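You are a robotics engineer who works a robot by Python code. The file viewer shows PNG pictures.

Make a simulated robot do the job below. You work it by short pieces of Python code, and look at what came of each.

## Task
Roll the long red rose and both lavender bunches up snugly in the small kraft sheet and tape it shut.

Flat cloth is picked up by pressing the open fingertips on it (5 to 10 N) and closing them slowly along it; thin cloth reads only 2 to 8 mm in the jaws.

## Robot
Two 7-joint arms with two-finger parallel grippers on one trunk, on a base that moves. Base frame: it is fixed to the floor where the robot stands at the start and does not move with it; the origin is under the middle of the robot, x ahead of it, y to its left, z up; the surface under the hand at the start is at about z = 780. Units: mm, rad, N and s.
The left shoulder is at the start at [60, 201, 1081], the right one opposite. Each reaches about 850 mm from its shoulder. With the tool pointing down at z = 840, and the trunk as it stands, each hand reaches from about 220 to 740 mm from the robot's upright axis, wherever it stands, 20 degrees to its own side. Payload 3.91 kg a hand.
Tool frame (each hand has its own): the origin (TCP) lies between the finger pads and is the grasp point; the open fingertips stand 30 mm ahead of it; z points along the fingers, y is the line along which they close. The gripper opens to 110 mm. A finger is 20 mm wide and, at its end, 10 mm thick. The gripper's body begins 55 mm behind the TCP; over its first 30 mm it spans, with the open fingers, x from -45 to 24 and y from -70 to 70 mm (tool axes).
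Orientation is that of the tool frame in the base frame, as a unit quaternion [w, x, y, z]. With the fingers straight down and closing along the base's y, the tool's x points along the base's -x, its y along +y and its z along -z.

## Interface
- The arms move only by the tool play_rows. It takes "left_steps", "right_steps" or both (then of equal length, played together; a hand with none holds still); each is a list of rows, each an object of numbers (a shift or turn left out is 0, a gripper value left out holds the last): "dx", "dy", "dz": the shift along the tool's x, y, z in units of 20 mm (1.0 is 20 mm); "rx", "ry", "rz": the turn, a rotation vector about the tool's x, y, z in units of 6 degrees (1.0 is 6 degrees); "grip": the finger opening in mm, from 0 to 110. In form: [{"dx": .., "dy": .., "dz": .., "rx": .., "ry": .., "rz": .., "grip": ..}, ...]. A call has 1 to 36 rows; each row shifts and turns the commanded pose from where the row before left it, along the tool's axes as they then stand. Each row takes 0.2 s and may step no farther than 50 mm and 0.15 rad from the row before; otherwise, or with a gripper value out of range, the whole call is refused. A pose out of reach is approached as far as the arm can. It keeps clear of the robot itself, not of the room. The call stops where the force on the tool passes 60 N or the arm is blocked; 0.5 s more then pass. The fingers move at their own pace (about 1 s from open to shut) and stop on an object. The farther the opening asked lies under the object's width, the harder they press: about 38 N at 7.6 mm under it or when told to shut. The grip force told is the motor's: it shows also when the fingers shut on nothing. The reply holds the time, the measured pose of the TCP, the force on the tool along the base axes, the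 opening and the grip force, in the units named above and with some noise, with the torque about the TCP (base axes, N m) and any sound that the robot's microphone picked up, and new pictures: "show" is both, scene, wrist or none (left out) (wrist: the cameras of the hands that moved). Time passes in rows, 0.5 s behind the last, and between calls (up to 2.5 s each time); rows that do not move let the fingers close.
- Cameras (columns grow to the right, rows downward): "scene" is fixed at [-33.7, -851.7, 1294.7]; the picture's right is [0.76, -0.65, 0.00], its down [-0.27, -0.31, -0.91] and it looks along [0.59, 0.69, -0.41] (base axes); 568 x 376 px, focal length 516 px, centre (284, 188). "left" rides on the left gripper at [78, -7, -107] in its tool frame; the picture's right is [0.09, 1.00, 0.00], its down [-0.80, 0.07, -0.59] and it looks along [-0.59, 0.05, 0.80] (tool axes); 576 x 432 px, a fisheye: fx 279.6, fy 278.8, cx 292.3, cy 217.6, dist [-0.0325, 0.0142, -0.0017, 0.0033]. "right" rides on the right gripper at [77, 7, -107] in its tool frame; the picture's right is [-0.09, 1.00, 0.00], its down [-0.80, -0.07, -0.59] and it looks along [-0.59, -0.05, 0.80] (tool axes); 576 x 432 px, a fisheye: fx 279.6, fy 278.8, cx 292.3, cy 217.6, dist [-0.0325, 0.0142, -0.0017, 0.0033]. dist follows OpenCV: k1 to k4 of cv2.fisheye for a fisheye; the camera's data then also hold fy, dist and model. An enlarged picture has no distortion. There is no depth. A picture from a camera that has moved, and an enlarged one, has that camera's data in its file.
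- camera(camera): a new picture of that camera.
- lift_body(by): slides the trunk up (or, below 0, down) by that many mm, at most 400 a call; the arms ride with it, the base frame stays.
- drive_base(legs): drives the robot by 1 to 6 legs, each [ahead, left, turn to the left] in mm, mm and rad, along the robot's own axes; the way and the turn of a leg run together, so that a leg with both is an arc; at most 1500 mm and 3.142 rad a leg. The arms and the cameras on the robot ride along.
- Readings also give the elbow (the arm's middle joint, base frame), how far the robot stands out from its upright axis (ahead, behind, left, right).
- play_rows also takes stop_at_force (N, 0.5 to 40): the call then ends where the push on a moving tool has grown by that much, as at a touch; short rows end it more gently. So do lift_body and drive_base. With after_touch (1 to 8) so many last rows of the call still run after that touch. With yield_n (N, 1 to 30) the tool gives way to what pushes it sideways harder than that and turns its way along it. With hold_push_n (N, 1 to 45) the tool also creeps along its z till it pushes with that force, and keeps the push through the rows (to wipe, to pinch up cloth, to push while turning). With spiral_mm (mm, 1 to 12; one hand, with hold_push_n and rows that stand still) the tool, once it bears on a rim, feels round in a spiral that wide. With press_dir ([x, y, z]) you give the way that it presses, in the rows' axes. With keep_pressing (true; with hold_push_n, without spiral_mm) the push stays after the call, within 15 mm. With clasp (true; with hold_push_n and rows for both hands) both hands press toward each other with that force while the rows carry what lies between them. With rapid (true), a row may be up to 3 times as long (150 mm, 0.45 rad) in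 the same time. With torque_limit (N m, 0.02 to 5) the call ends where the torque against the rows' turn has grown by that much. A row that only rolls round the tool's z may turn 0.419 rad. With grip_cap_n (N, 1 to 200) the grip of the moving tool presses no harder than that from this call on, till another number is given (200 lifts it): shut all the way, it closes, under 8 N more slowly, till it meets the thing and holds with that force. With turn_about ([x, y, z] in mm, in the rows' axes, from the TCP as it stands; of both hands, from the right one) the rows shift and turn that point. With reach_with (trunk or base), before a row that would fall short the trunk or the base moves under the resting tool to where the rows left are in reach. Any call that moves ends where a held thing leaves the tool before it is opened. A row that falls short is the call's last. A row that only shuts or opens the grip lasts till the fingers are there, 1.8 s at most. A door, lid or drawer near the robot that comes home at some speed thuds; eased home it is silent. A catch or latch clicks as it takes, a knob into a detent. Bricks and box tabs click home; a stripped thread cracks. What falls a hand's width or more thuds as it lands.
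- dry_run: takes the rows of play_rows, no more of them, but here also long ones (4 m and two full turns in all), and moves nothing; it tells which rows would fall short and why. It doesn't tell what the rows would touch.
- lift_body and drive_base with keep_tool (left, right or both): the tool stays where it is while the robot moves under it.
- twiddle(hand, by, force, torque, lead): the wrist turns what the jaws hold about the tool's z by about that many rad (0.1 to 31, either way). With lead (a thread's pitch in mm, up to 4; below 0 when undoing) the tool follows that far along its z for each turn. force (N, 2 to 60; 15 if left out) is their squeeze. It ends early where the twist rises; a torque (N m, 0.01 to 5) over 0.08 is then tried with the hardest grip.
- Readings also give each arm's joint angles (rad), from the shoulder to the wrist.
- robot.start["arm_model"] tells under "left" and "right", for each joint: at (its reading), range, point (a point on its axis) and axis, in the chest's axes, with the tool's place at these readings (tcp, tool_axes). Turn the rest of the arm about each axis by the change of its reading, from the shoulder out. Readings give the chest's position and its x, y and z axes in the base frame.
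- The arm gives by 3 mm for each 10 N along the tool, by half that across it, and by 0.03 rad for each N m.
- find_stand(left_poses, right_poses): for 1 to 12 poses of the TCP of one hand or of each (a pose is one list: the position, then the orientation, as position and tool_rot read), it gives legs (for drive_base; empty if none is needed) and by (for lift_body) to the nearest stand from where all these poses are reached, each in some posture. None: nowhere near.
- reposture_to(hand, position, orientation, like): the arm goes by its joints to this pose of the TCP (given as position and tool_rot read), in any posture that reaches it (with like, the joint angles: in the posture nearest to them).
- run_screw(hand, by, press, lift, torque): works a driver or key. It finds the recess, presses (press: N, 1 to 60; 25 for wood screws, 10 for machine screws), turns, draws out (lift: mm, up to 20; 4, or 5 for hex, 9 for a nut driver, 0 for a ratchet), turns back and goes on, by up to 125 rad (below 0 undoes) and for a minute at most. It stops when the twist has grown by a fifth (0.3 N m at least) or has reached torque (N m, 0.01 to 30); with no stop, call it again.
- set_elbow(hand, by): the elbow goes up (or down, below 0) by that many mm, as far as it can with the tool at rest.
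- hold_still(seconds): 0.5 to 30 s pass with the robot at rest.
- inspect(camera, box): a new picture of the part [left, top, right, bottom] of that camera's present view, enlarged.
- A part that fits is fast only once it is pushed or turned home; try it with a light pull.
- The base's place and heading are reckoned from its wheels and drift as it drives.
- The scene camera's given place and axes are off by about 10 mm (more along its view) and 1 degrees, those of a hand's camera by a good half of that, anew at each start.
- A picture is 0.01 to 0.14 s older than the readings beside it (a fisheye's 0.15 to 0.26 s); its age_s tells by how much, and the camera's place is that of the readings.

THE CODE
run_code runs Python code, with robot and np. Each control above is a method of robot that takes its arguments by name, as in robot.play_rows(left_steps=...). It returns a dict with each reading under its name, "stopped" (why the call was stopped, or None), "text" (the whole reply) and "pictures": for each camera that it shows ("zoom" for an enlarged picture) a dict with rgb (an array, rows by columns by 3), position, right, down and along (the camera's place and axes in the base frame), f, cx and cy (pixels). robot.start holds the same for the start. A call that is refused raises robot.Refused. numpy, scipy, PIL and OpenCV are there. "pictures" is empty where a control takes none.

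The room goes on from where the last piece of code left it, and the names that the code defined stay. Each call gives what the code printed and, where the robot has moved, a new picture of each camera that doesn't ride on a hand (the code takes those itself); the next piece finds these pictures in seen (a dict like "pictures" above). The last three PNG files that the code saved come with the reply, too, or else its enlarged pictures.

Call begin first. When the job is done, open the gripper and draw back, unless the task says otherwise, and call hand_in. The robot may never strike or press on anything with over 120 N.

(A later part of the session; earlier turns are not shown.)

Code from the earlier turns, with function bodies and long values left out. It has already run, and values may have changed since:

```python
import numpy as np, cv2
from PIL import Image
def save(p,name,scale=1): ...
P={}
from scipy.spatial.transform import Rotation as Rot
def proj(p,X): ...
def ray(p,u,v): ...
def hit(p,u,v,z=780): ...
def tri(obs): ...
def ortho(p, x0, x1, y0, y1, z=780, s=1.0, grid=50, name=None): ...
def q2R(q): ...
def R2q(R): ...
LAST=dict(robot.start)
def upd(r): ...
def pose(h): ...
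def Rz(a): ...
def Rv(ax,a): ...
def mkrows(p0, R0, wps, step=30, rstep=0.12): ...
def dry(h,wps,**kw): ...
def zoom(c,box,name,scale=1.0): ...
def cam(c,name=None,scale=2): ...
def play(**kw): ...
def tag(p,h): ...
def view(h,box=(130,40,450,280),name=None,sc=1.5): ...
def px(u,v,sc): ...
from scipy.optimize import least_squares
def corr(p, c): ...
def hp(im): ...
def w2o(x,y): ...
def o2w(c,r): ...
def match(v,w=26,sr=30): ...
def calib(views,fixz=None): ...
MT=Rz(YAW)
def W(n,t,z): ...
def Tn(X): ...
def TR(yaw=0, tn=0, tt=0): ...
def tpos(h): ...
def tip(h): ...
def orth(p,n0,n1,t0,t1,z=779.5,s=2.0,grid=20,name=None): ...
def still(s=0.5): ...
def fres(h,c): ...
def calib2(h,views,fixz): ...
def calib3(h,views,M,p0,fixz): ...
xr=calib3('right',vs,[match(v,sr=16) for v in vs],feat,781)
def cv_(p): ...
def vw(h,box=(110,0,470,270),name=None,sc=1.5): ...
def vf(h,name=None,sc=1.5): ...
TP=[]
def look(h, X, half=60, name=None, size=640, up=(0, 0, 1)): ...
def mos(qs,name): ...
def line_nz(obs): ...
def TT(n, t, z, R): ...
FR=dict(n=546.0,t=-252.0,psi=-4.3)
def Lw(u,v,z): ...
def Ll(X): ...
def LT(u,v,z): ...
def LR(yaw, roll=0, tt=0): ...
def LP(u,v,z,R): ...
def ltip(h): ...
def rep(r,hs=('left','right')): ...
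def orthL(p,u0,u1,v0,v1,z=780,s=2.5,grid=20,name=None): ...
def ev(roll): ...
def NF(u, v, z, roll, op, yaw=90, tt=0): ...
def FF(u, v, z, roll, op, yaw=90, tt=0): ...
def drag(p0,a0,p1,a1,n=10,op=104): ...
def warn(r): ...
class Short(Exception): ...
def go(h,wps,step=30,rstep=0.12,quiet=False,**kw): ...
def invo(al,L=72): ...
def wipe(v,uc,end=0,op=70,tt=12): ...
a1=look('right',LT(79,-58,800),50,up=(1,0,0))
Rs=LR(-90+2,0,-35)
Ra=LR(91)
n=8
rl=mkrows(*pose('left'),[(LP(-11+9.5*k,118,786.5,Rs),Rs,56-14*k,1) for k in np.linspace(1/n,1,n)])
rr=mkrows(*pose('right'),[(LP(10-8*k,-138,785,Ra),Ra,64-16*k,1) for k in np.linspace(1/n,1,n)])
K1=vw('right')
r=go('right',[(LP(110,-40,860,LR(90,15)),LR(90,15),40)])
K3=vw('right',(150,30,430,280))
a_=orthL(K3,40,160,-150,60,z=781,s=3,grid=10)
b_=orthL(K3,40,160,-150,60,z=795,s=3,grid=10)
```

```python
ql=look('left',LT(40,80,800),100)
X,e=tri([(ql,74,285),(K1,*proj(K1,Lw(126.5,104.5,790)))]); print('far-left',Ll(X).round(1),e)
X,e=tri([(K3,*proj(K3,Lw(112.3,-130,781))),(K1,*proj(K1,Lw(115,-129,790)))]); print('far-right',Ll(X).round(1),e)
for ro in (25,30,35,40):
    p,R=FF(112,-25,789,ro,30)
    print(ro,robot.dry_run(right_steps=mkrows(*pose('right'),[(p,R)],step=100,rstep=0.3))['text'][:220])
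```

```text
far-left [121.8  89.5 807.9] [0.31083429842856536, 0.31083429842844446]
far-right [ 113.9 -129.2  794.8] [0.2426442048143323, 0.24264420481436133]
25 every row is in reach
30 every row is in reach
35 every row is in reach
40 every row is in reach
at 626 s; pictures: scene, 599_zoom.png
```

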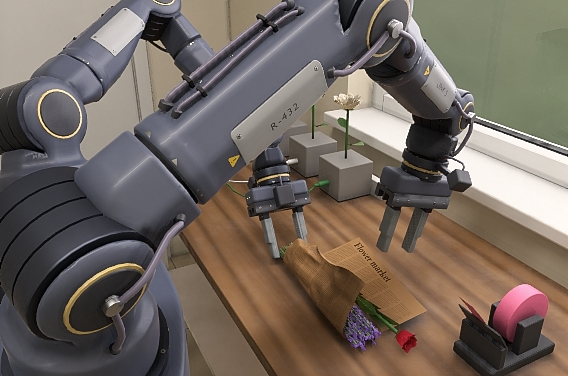

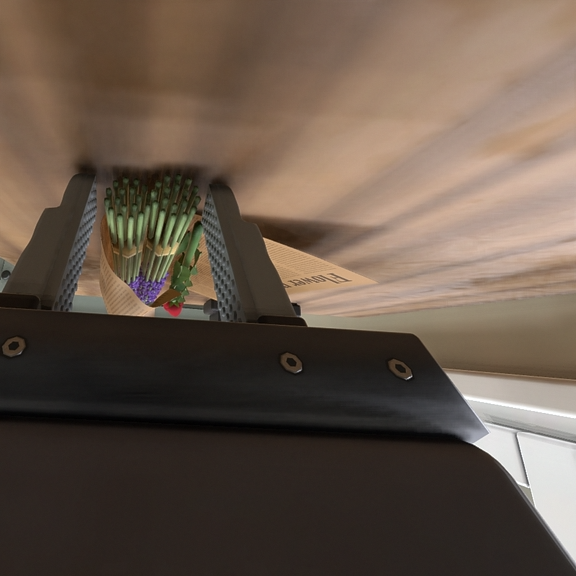

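```python
V2=-25
r=go('right',[(*FF(135,V2,825,40,30,88),30),(*FF(127,V2,789.5,40,30,88),None,5),(*FF(108,V2,789.5,40,30,88),None,5)]); print(LAST['right_joint angles'],Tn(LAST['right_elbow']))
a1=look('right',LT(108,V2,797),40)
r=go('right',[(*FF(101,V2,795,40,30,88),None,3)])
mos([a1,look('right',LT(105,V2,800),40)],'m1.png')
mos([look('left',LT(70,30,800),100),look('scene',LT(80,-20,805),90)],'m2.png')
```

```text
t=627.5 stop=None
 right ltip=[121.9 -27.5 838.1] F=[-0.3  0.2 -0.7] op=29.4 gf=0.0
 right hand out of reach, approached as far as the arm can: row 4 (row 4: joint 6 at its end (1 is at the shoulder); short by 6.0 mm and 0.052 rad)
Traceback (most recent call last):
  File "code85", line 3, in <module>
    r=go('right',[(*FF(135,V2,825,40,30,88),30),(*FF(127,V2,789.5,40,30,88),None,5),(*FF(108,V2,789.5,40,30,88),None,5)]); print(LAST['right_joint angles'],Tn(LAST['right_elbow']))
  File "code58", line 11, in go
    if any('reach' in x for x in w): rep(r,(h,)); raise Short(w)
                                                  ^^^^^^^^^^^^^^
Short: ['right hand out of reach, approached as far as the arm can: row 4 (row 4: joint 6 at its end (1 is at the shoulder); short by 6.0 mm and 0.052 rad)']
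at 628 s; pictures: scene
```

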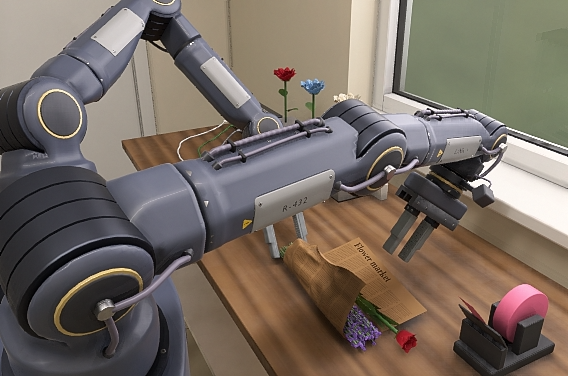

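```python
print(LAST['right_joint angles'])
def dryok(h,wps):
    rows=mkrows(*pose(h),wps)
    t=robot.dry_run(**{h+'_steps':rows[:36]})['text']; 
    if not t.startswith('every'): print(t[:400])
    return t.startswith('every')
RO=32
wp=[(*FF(126,V2,822,RO,30,88),30,3),(*FF(125,V2,788.5,RO,30,88),None,5),(*FF(109,V2,788.5,RO,30,88),None,5)]
if dryok('right',wp):
    r=go('right',wp); print(LAST['right_joint angles'],Tn(LAST['right_elbow']))
    mos([look('right',LT(108,V2,797),40),look('scene',LT(80,-20,805),90)],'m1.png')
```

```text
[-0.204, 1.614, -0.047, 0.236, -0.08, 1.97, -1.169]
t=630.5 stop=None
 right ltip=[ 95.9 -25.8 796.7] F=[ 0.3  0.  -0.2] op=29.4 gf=0.1
[-0.236, 1.459, -0.108, 0.689, -0.042, 1.604, -1.155] [ 498.7974011  -388.43284188 1142.7       ]
at 631 s; pictures: scene, m1.png
```

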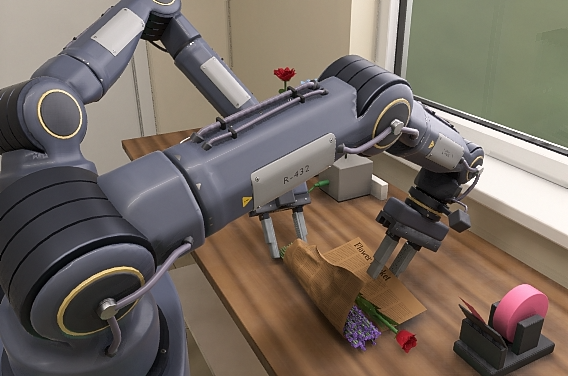

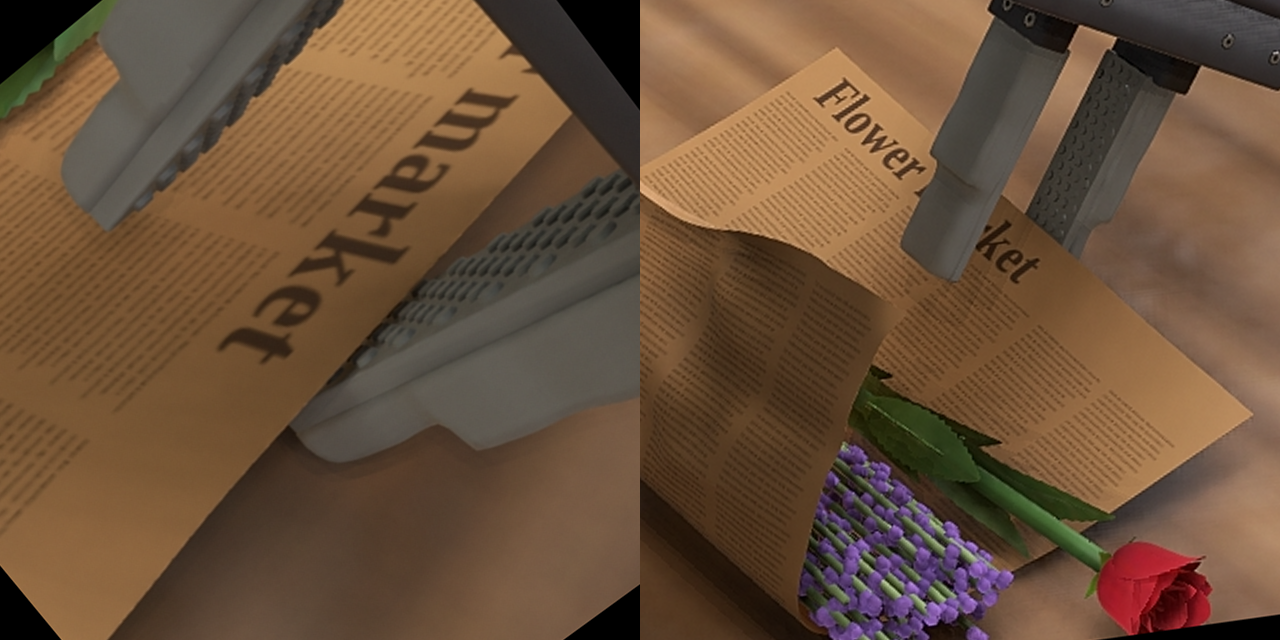

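```python
wp=[(*FF(108.5-(30-o)*0.06,V2,789+(30-o)*0.08,RO,o,88),o,2) for o in (24,18,12,7,3)]
r=go('right',wp,grip_cap_n=18)
r=play(right_steps=[dict(grip=0),{},{}]); rep(r,['right'])
mos([look('right',LT(104,V2,797),50),look('scene',LT(60,-20,805),120)],'m1.png')
```

```text
t=633.6 stop=None
 right ltip=[105.9 -24.4 793. ] F=[ 0.5  0.3 -0.4] op=2.6 gf=0.3
t=634.5 stop=None
 right ltip=[105.  -24.1 791.7] F=[0.1 0.1 0.1] op=1.5 gf=18.8
at 635 s; pictures: scene, m1.png
```

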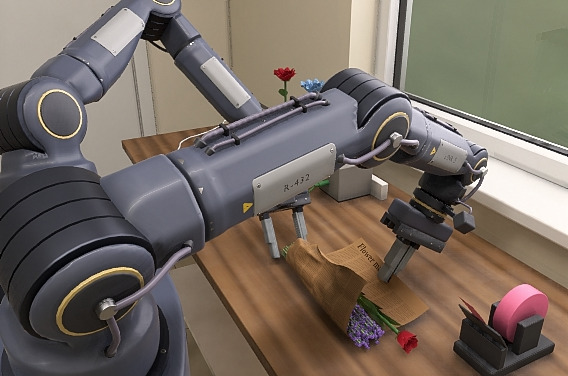

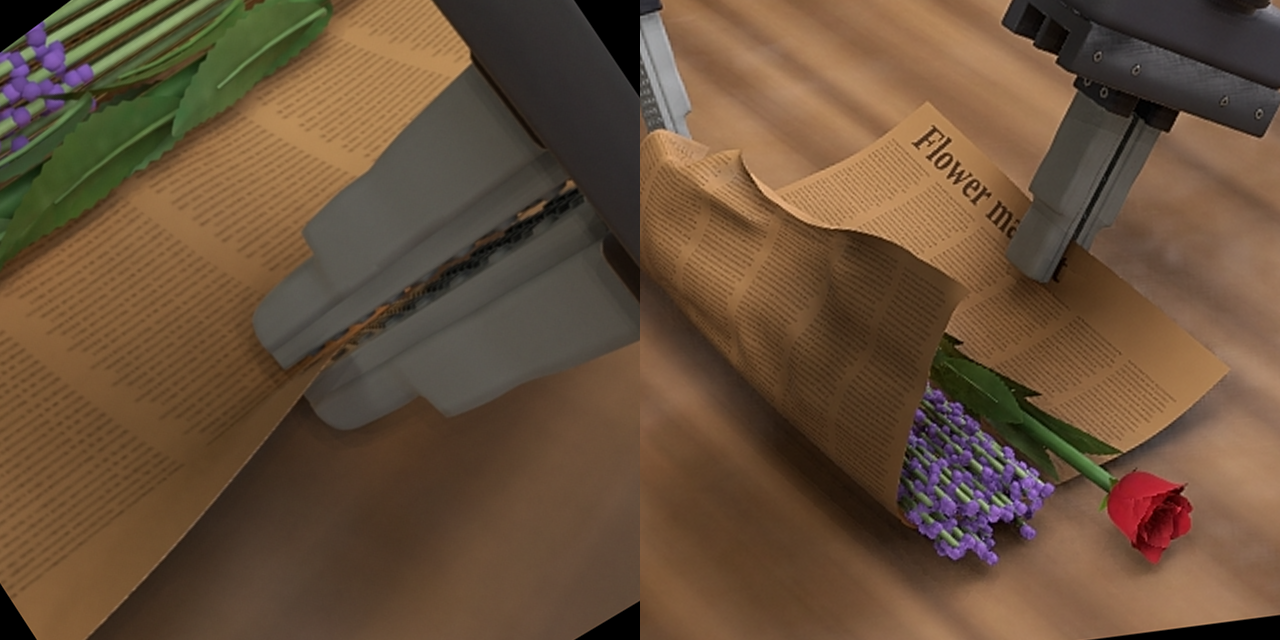

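```python
Rs=LR(-88,0,-35)
r=go('left',[(LP(-2,135,805,Rs),Rs,None,3),(LP(-10,135,880,Rs),Rs,None,3)],quiet=True,grip_cap_n=200)
Rw=LR(0,-35)
wp=[(LP(-50,60,900,LR(-45,-15,-15)),LR(-45,-15,-15),100),(LP(-60,-18,870,Rw),Rw,100)]
if dryok('left',wp):
    r=go('left',wp); print(LAST['left_joint angles'],Tn(LAST['left_elbow']))
    mos([look('right',LT(10,-30,815),100),look('scene',LT(10,-20,815),150)],'m1.png')
    vf('left','l.png')
```

```text
t=639.7 stop=None
 left ltip=[-61.7 -20.5 870.2] F=[0.3 0.2 0. ] op=99.9 gf=0.1
[-1.494, 1.051, -0.717, 2.29, 0.469, -0.145, 0.45] [ 192.8459131  -264.25499768 1338.4       ]
at 640 s; pictures: scene, m1.png, l.png
```

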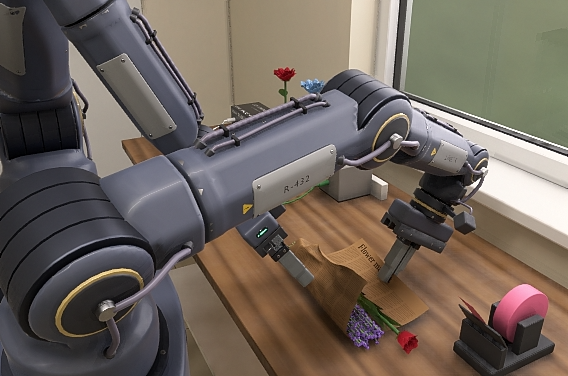

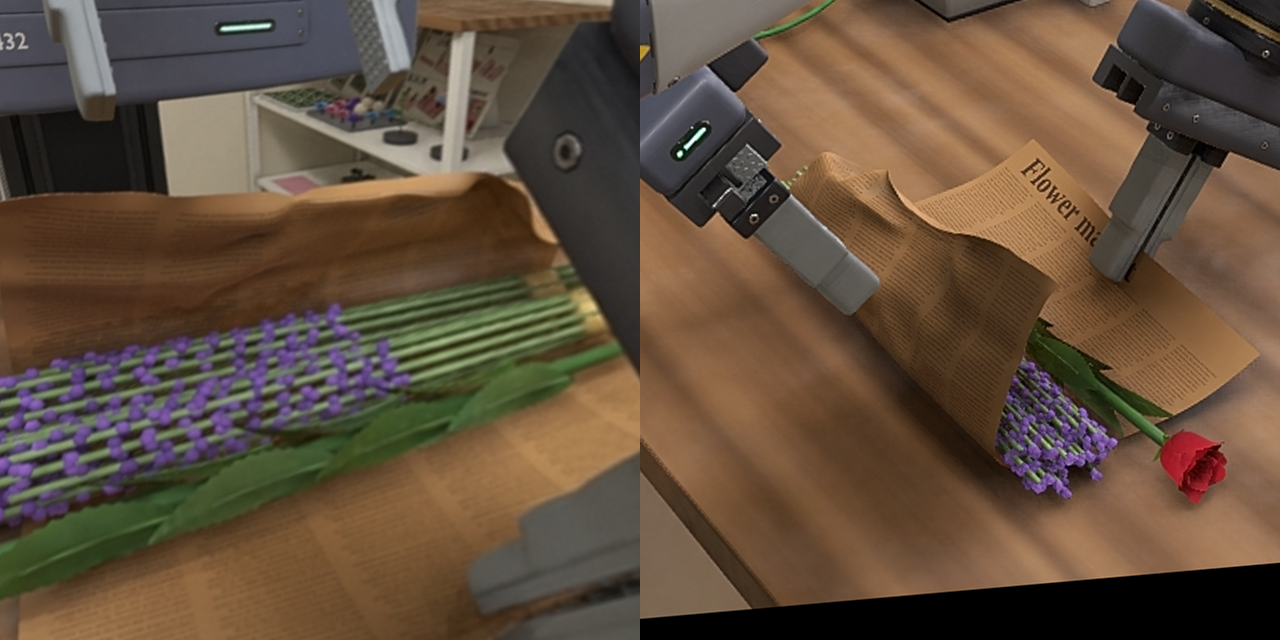

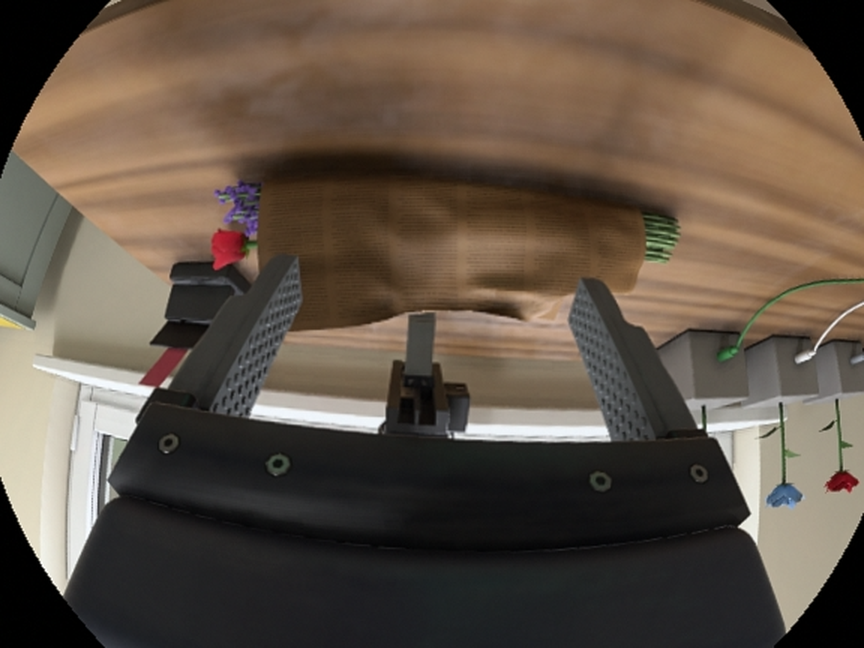

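```python
Rw=LR(0,-35,-1.2)
r=go('left',[(LP(-45,-18,848,Rw),Rw,None,3),(LP(-28,-18,832,Rw),Rw,None,4),(LP(-14,-18,820,Rw),Rw,None,4)])
mos([look('right',LT(10,-30,810),100),look('scene',LT(10,-20,810),150)],'m1.png')
r=go('left',[(LP(-3,-18,815,Rw),Rw,None,3),(LP(10,-18,814,Rw),Rw,None,4)])
mos([look('right',LT(10,-30,810),100),look('scene',LT(10,-20,810),150)],'m2.png')
```

```text
t=642.2 stop=None
 left ltip=[-12.6 -18.5 819.2] F=[-0.7  0.8 -0.4] op=99.9 gf=0.0
t=644.1 stop=None
 left ltip=[  9.6 -18.3 813.2] F=[0.1 0.3 0.5] op=99.9 gf=0.0
at 644 s; pictures: scene, m1.png, m2.png
```

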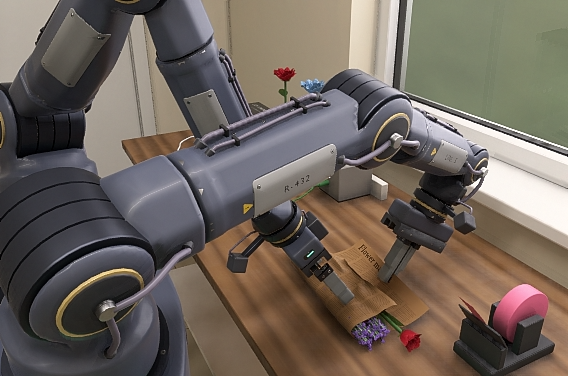

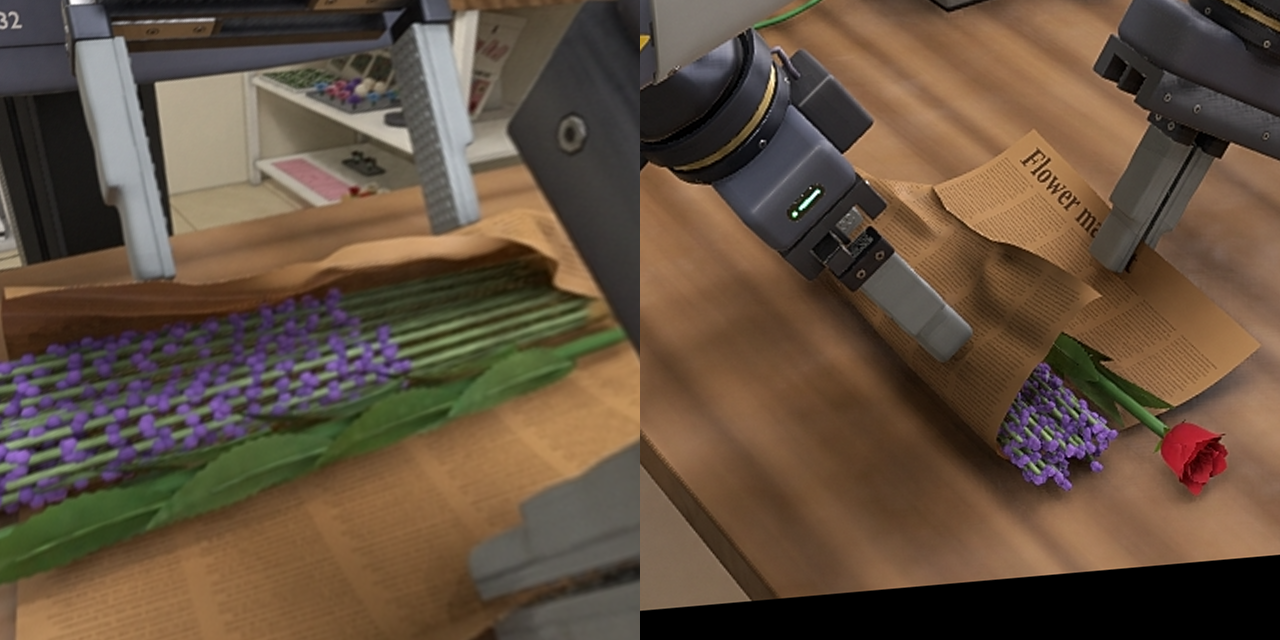

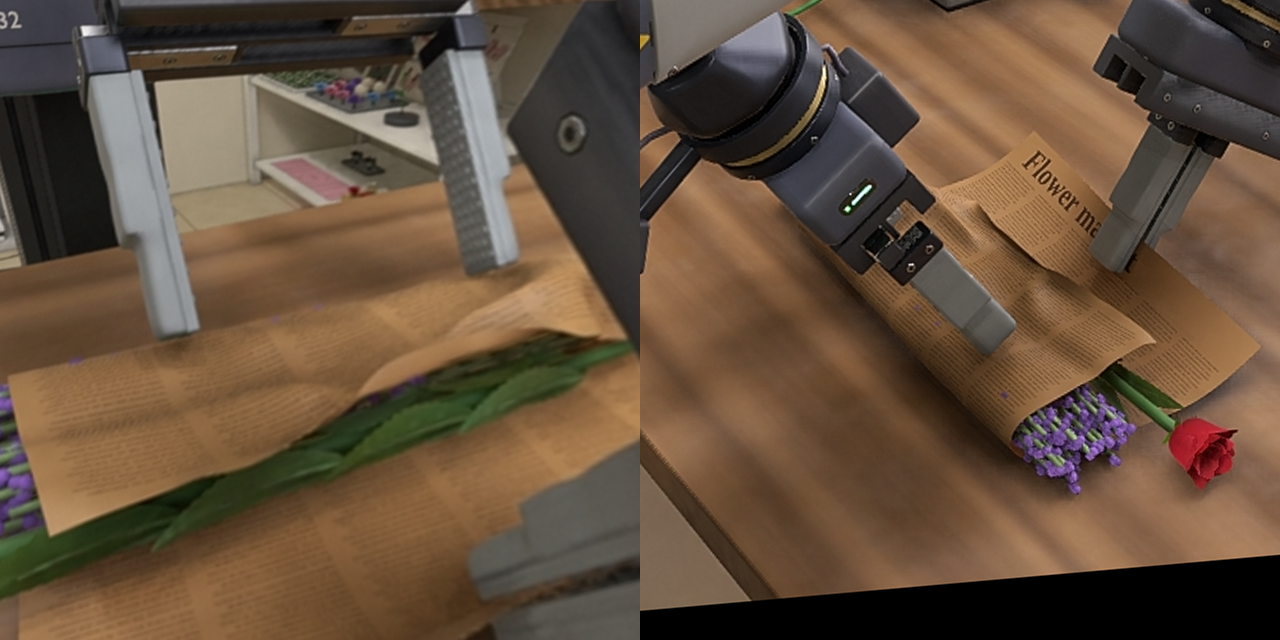

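```python
K1=vf('right','r.png')
orthL(K1,-50,130,-200,130,z=800,s=3.3,grid=10,name='o1.png')
look('scene',LT(20,-130,795),60,'m1.png');
```

```text
at 648 s; pictures: r.png, o1.png, m1.png
```

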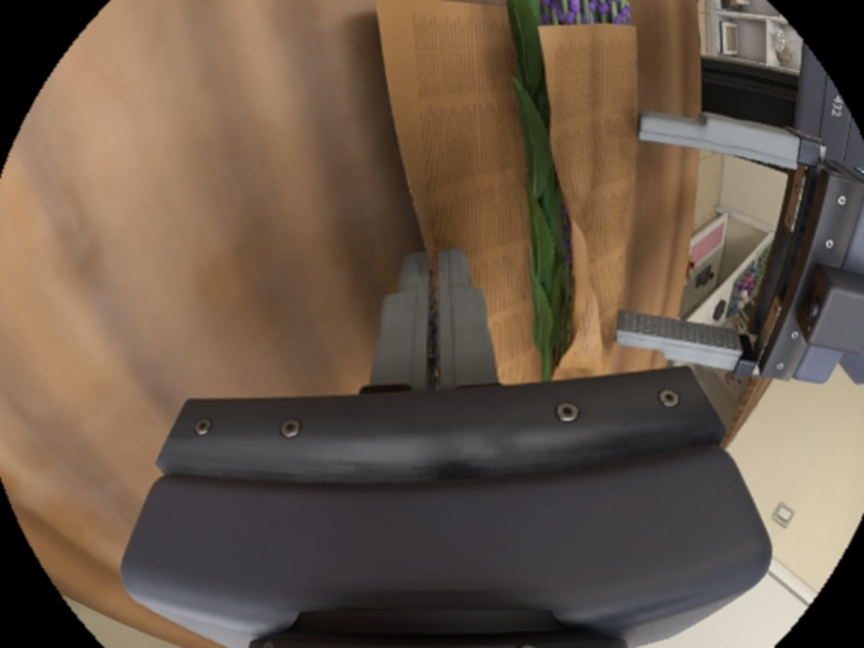

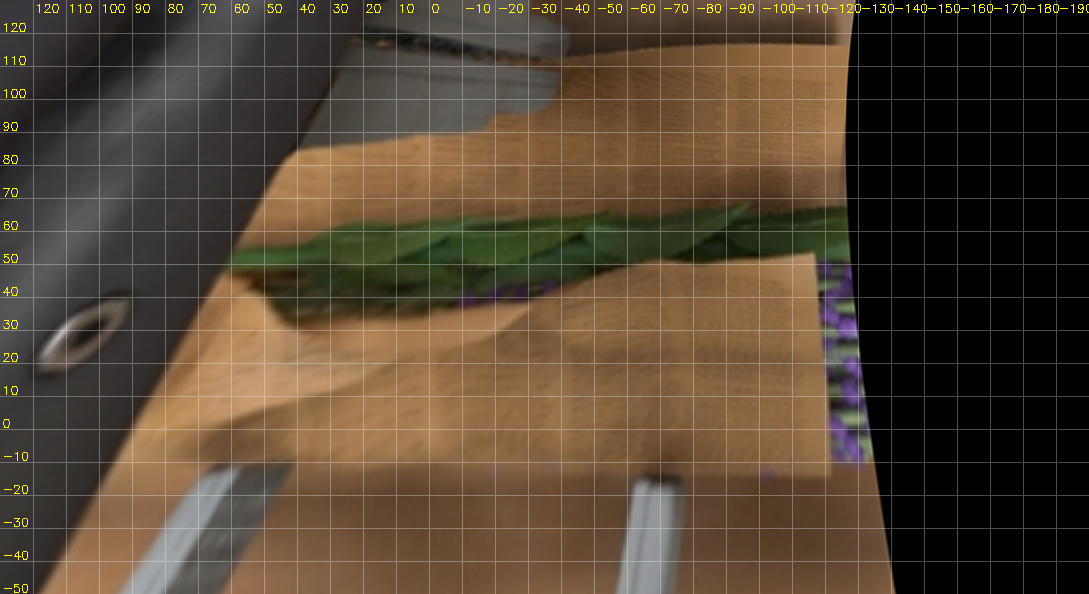

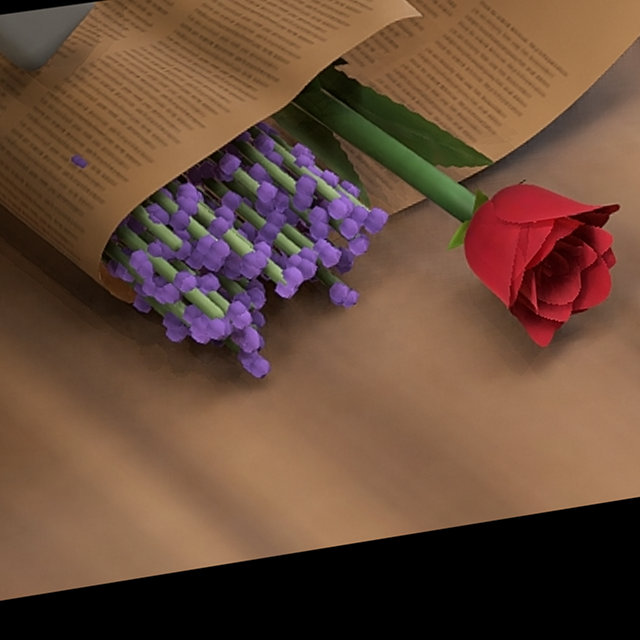

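```python
r=go('left',[(LP(22,-18,818,Rw),Rw,None,2),(LP(54,-18,818,Rw),Rw,None,5),(LP(64,-18,811,Rw),Rw,None,3),(LP(69,-18,803.5,Rw),Rw,None,3)])
mos([look('right',LT(45,-30,800),90),look('scene',LT(30,-40,805),120)],'m1.png')
r=go('left',[(LP(66,-18,811,Rw),Rw,None,2),(LP(55,-18,820,Rw),Rw,None,2),(LP(16,-18,820,Rw),Rw,None,5),(LP(13,-18,813,Rw),Rw,None,3)])
mos([look('right',LT(45,-30,800),90),look('scene',LT(30,-40,805),120)],'m2.png')
```

```text
t=653.8 stop=None
 left ltip=[ 69.  -17.7 806.2] F=[-0.7 -0.5  5.8] op=99.5 gf=0.1
t=656.6 stop=None
 left ltip=[ 12.2 -17.5 810.9] F=[-0.1  0.8  0.5] op=100.1 gf=0.0
at 657 s; pictures: scene, m1.png, m2.png
```

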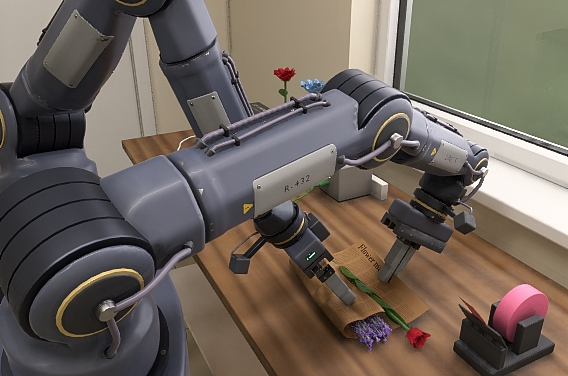

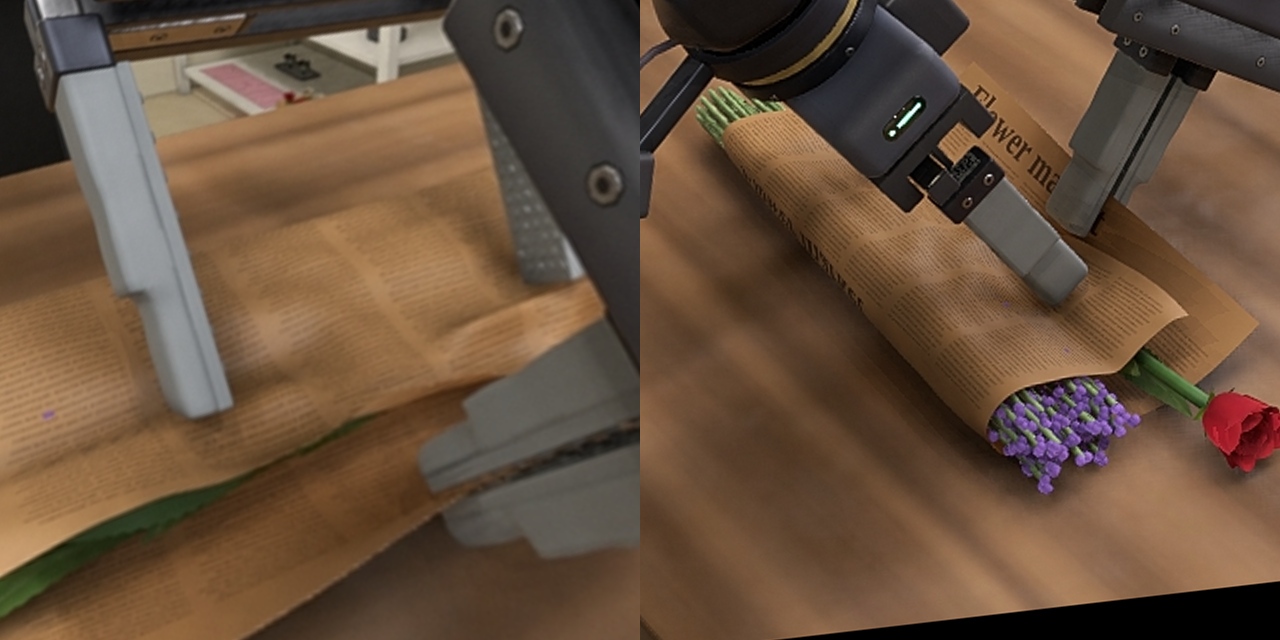

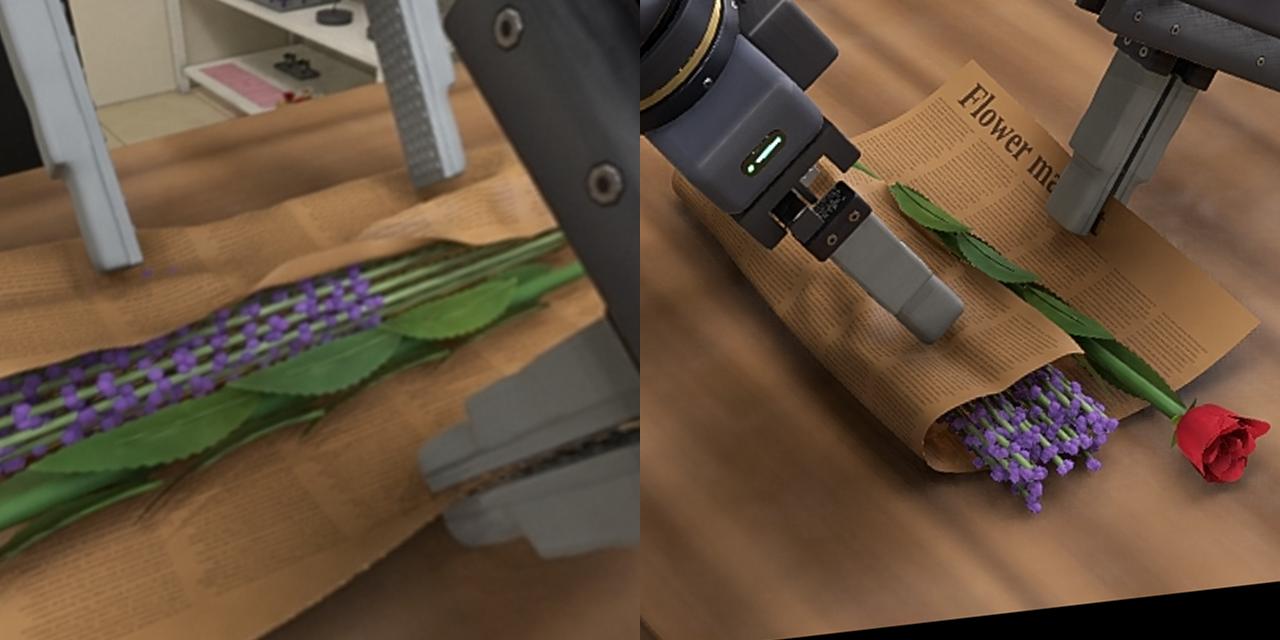

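```python
za=zoom('scene',[225,225,435,365],None); zb=zoom('scene',[430,260,568,376],None)
pts=xr[7:].reshape(-1,2)
obs=[(za,px(540,65,1.6),np.r_[624,-301,780]),(za,px(863,329,1.6),np.r_[571,-511,780]),(za,px(57,203,1.6),np.r_[396,-243,780]),(za,px(308,536,1.6),np.r_[343,-452,780]),(zb,px(319,177,1.5),TP[1])]
def cs(p,c):
    q=dict(p); dR=Rot.from_rotvec(c[3:]).as_matrix(); q['position']=p['position']+c[:3]
    for k in('right','down','along'): q[k]=dR@p[k]
    return q
def res(c): return np.r_[np.concatenate([(proj(cs(p,c),X)-np.array(uv))*900/p['f'] for p,uv,X in obs]),c[:3]/12,c[3:]/0.017]
s=least_squares(res,np.zeros(6),x_scale=[1,1,1,.001,.001,.001]); CS=s.x; print(CS.round(4),s.fun.round(1))
def section(p,v,u0=-50,u1=120,z0=770,z1=860,s=6,name=None):
    U,Z=np.meshgrid(u0+np.arange(int((u1-u0)*s))/s,z1-np.arange(int((z1-z0)*s))/s)
    M=MT@Rz(FR['psi']); X=np.stack([U,np.full_like(U,v),Z],-1)@M.T+W(FR['n'],FR['t'],0)
    uv=proj(p,X).astype(np.float32); im=np.ascontiguousarray(cv2.remap(p['rgb'],uv[...,0],uv[...,1],cv2.INTER_CUBIC)); ov=im.copy()
    for u in range(int(np.ceil(u0/10))*10,u1,10):
        c=int((u-u0)*s); cv2.line(ov,(c,0),(c,im.shape[0]),(255,255,255),1)
    for z in range(z0,z1,10):
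        c=int((z1-z)*s); cv2.line(ov,(0,c),(im.shape[1],c),(255,255,255),1)
    im=cv2.addWeighted(ov,0.25,im,0.75,0)
    for u in range(int(np.ceil(u0/10))*10,u1,10): cv2.putText(im,str(u),(int((u-u0)*s)+2,12),0,0.4,(255,255,0),1)
    for z in range(z0,z1,10): cv2.putText(im,str(z),(2,int((z1-z)*s)-2),0,0.4,(255,255,0),1)
    if name: Image.fromarray(im).save(name)
    return im
def szoom(X,half=100):
    f=cs(P['scene'],CS); Xw=Lw(*X); u=proj(f,Xw); hw=f['f']*half/np.linalg.norm(Xw-f['position'])*1.1
    return cs(zoom('scene',[max(0,u[0]-hw),max(0,u[1]-hw*0.66),min(568,u[0]+hw),min(376,u[1]+hw*0.66)],None),CS)
def sec(name,v=-124): return section(szoom((35,v,805),105),v,name=name)
sec('s1.png')
K1=vf('right',None); orthL(K1,-50,130,-200,130,z=795,s=3.3,grid=10,name='o1.png')
look('left',LT(-10,-15,795),140,'m1.png',size=900);
```

```text
[ -8.2238 -14.5438   1.615   -0.0045   0.0117  -0.0122] [-0.4 -0.   1.   0.2 -0.4  0.2  0.1 -0.6 -0.2  0.3 -0.7 -1.2  0.1 -0.3  0.7 -0.7]
at 657 s; pictures: s1.png, o1.png, m1.png
```

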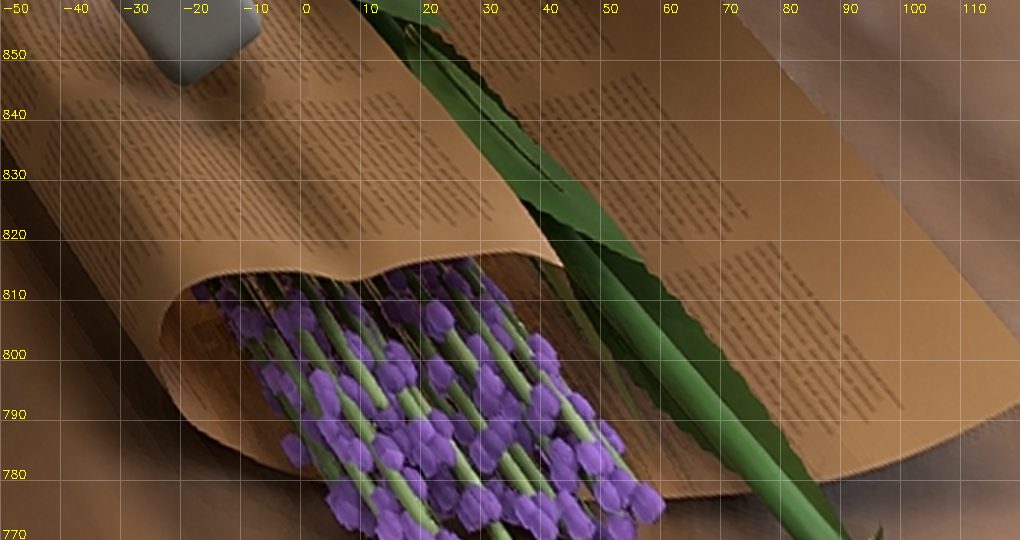

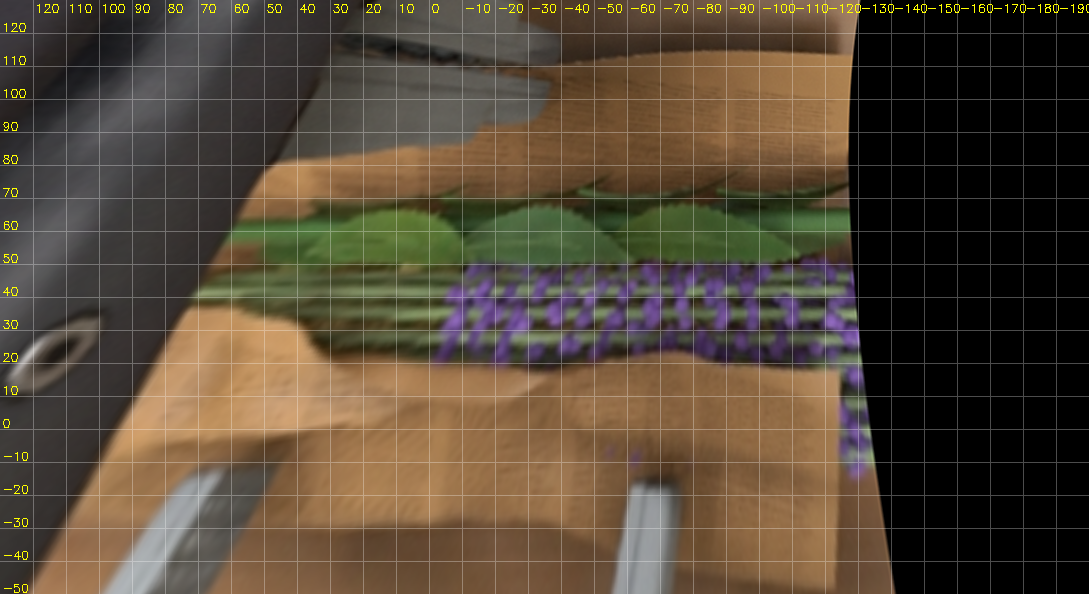

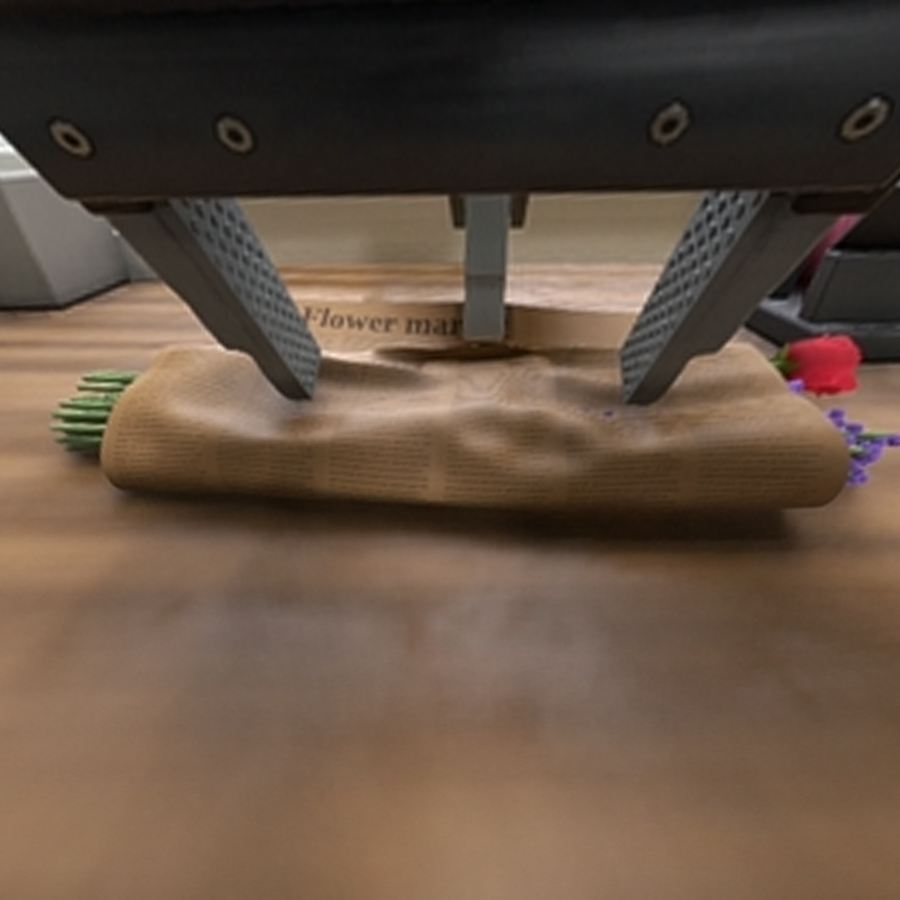

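```python
r=go('left',[(LP(12,-18,815,Rw),Rw,None,2)])
def RP(u,z,ro,v=V2,yaw=88): R=LR(yaw,ro); return LP(u,v,z,R),R
r=go('right',[(*RP(97,803,30),None,3),(*RP(85,815,27),None,4),(*RP(70,826,24),None,4)])
sec('s1.png')
wp=[(*RP(58,832,22),None,3),(*RP(48,833,20),None,3)]
if dryok('right',wp): r=go('right',wp)
sec('s2.png')
mos([look('right',LT(35,-70,805),80),look('left',LT(10,-15,805),130)],'m1.png')
```

```text
t=657.3 stop=None
 left ltip=[ 12.7 -17.7 814.5] F=[ 0.8 -0.1  0.4] op=100.1 gf=0.1
t=660.5 stop=None
 right ltip=[ 68.9 -24.5 825.2] F=[-0.1  0.1  0.2] op=1.5 gf=18.5
t=662.0 stop=None
 right ltip=[ 48.  -26.2 834.4] F=[ 0.  -0.4  0.6] op=1.5 gf=18.4
at 662 s; pictures: scene, s1.png, s2.png, m1.png
```

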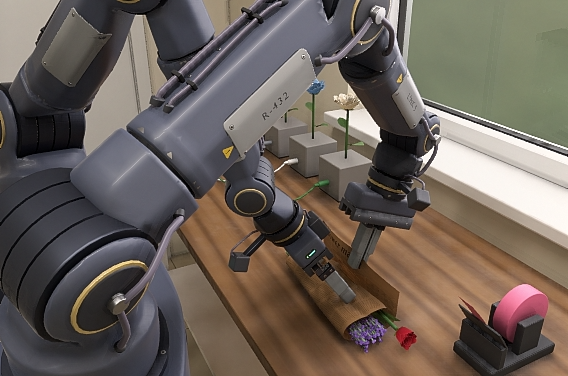

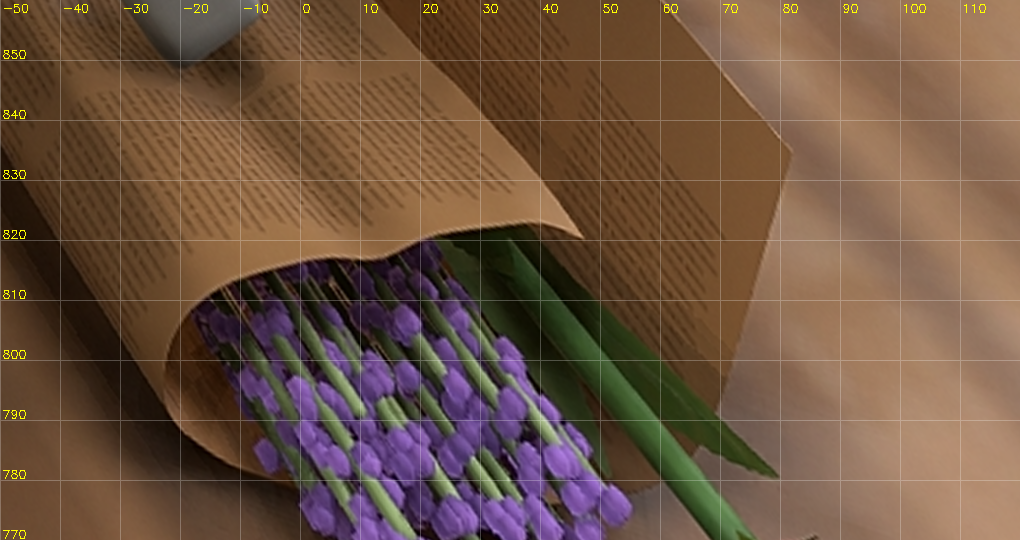

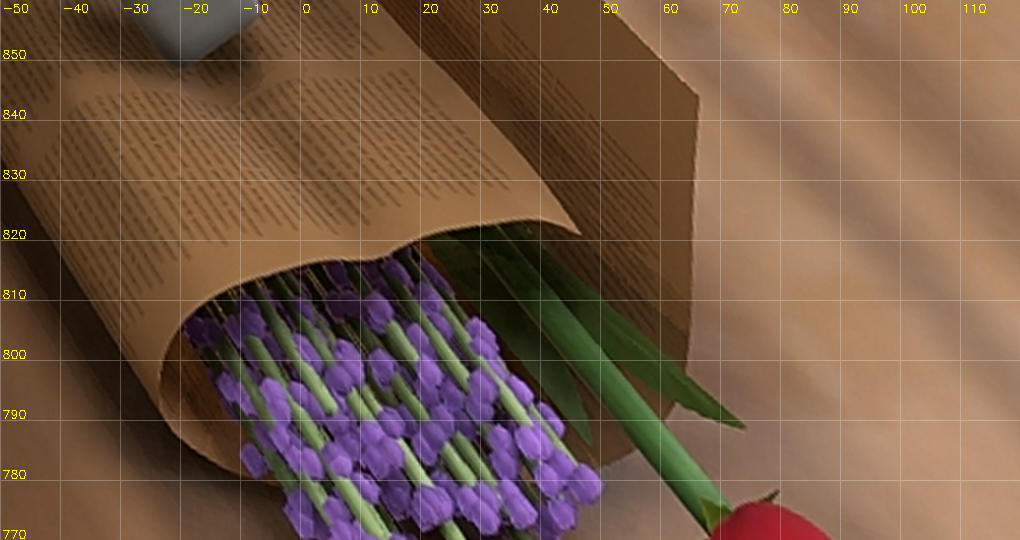

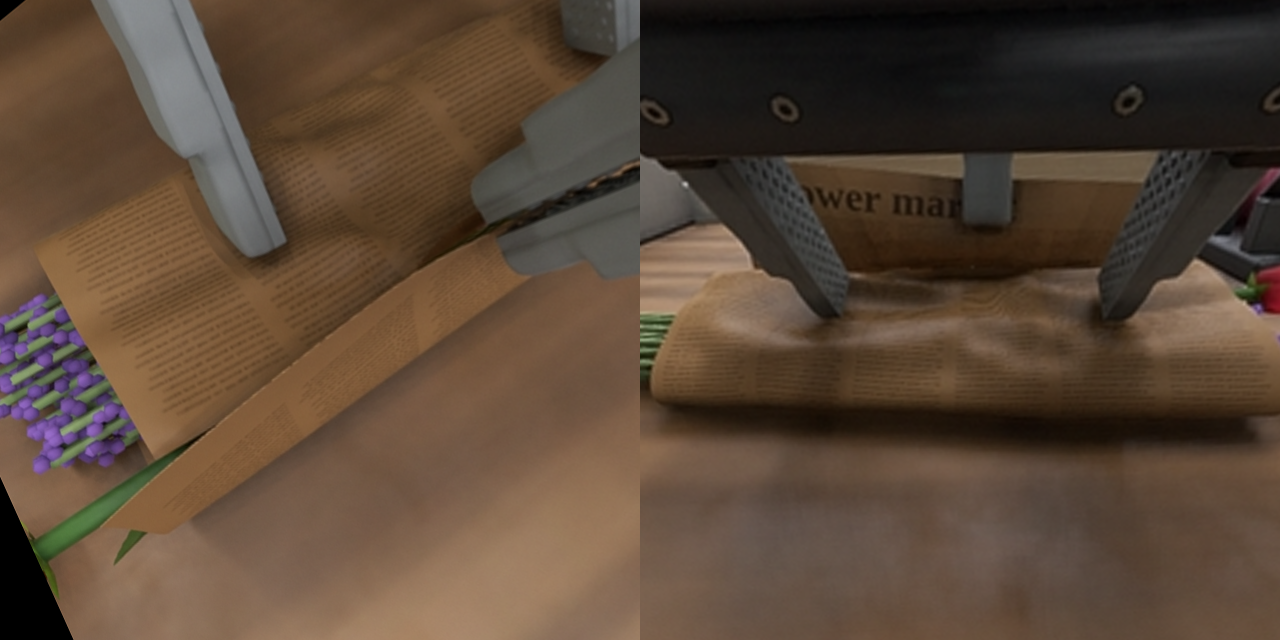

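```python
def LE(u,v,z,roll,tt=-1.2,yaw=0): # wide fingers; pose by the lowest tip edge
    a=np.radians(roll); R=LR(yaw,roll,tt); s=1 if roll<0 else -1
    c=np.array([u,z])+s*10*ev(roll); return LP(c[0],v,c[1],R),R
wp=[(*LE(4,-18,806,-50),None,5)]
if dryok('left',wp): r=go('left',wp); print(LAST['left_joint angles'],Tn(LAST['left_elbow']))
wp=[(*RP(36,830,12),None,4),(*RP(27,825,8),None,4)]
if dryok('right',wp): r=go('right',wp); rep(r)
sec('s2.png')
mos([look('right',LT(30,-70,805),80),look('left',LT(10,-15,805),130)],'m1.png')
```

```text
t=663.8 stop=None
 left ltip=[ 10.7 -19.1 812.7] F=[ 0.2 -0.2  0.1] op=100.1 gf=0.0
[-1.293, 1.377, -0.604, 2.159, 0.532, -0.593, 0.49] [ 264.09098894 -324.73134983 1251.        ]
t=665.7 stop=None
 right ltip=[ 25.4 -23.1 824.8] F=[ 0.5 -0.2  0.2] op=1.5 gf=18.8
t=665.7 stop=None
 left ltip=[ 10.7 -19.1 812.7] F=[ 0.5 -0.5  0.2] op=100.1 gf=0.1
 right ltip=[ 25.4 -23.1 824.8] F=[ 0.5 -0.2  0.2] op=1.5 gf=18.8
at 668 s; pictures: scene, s2.png, m1.png
```

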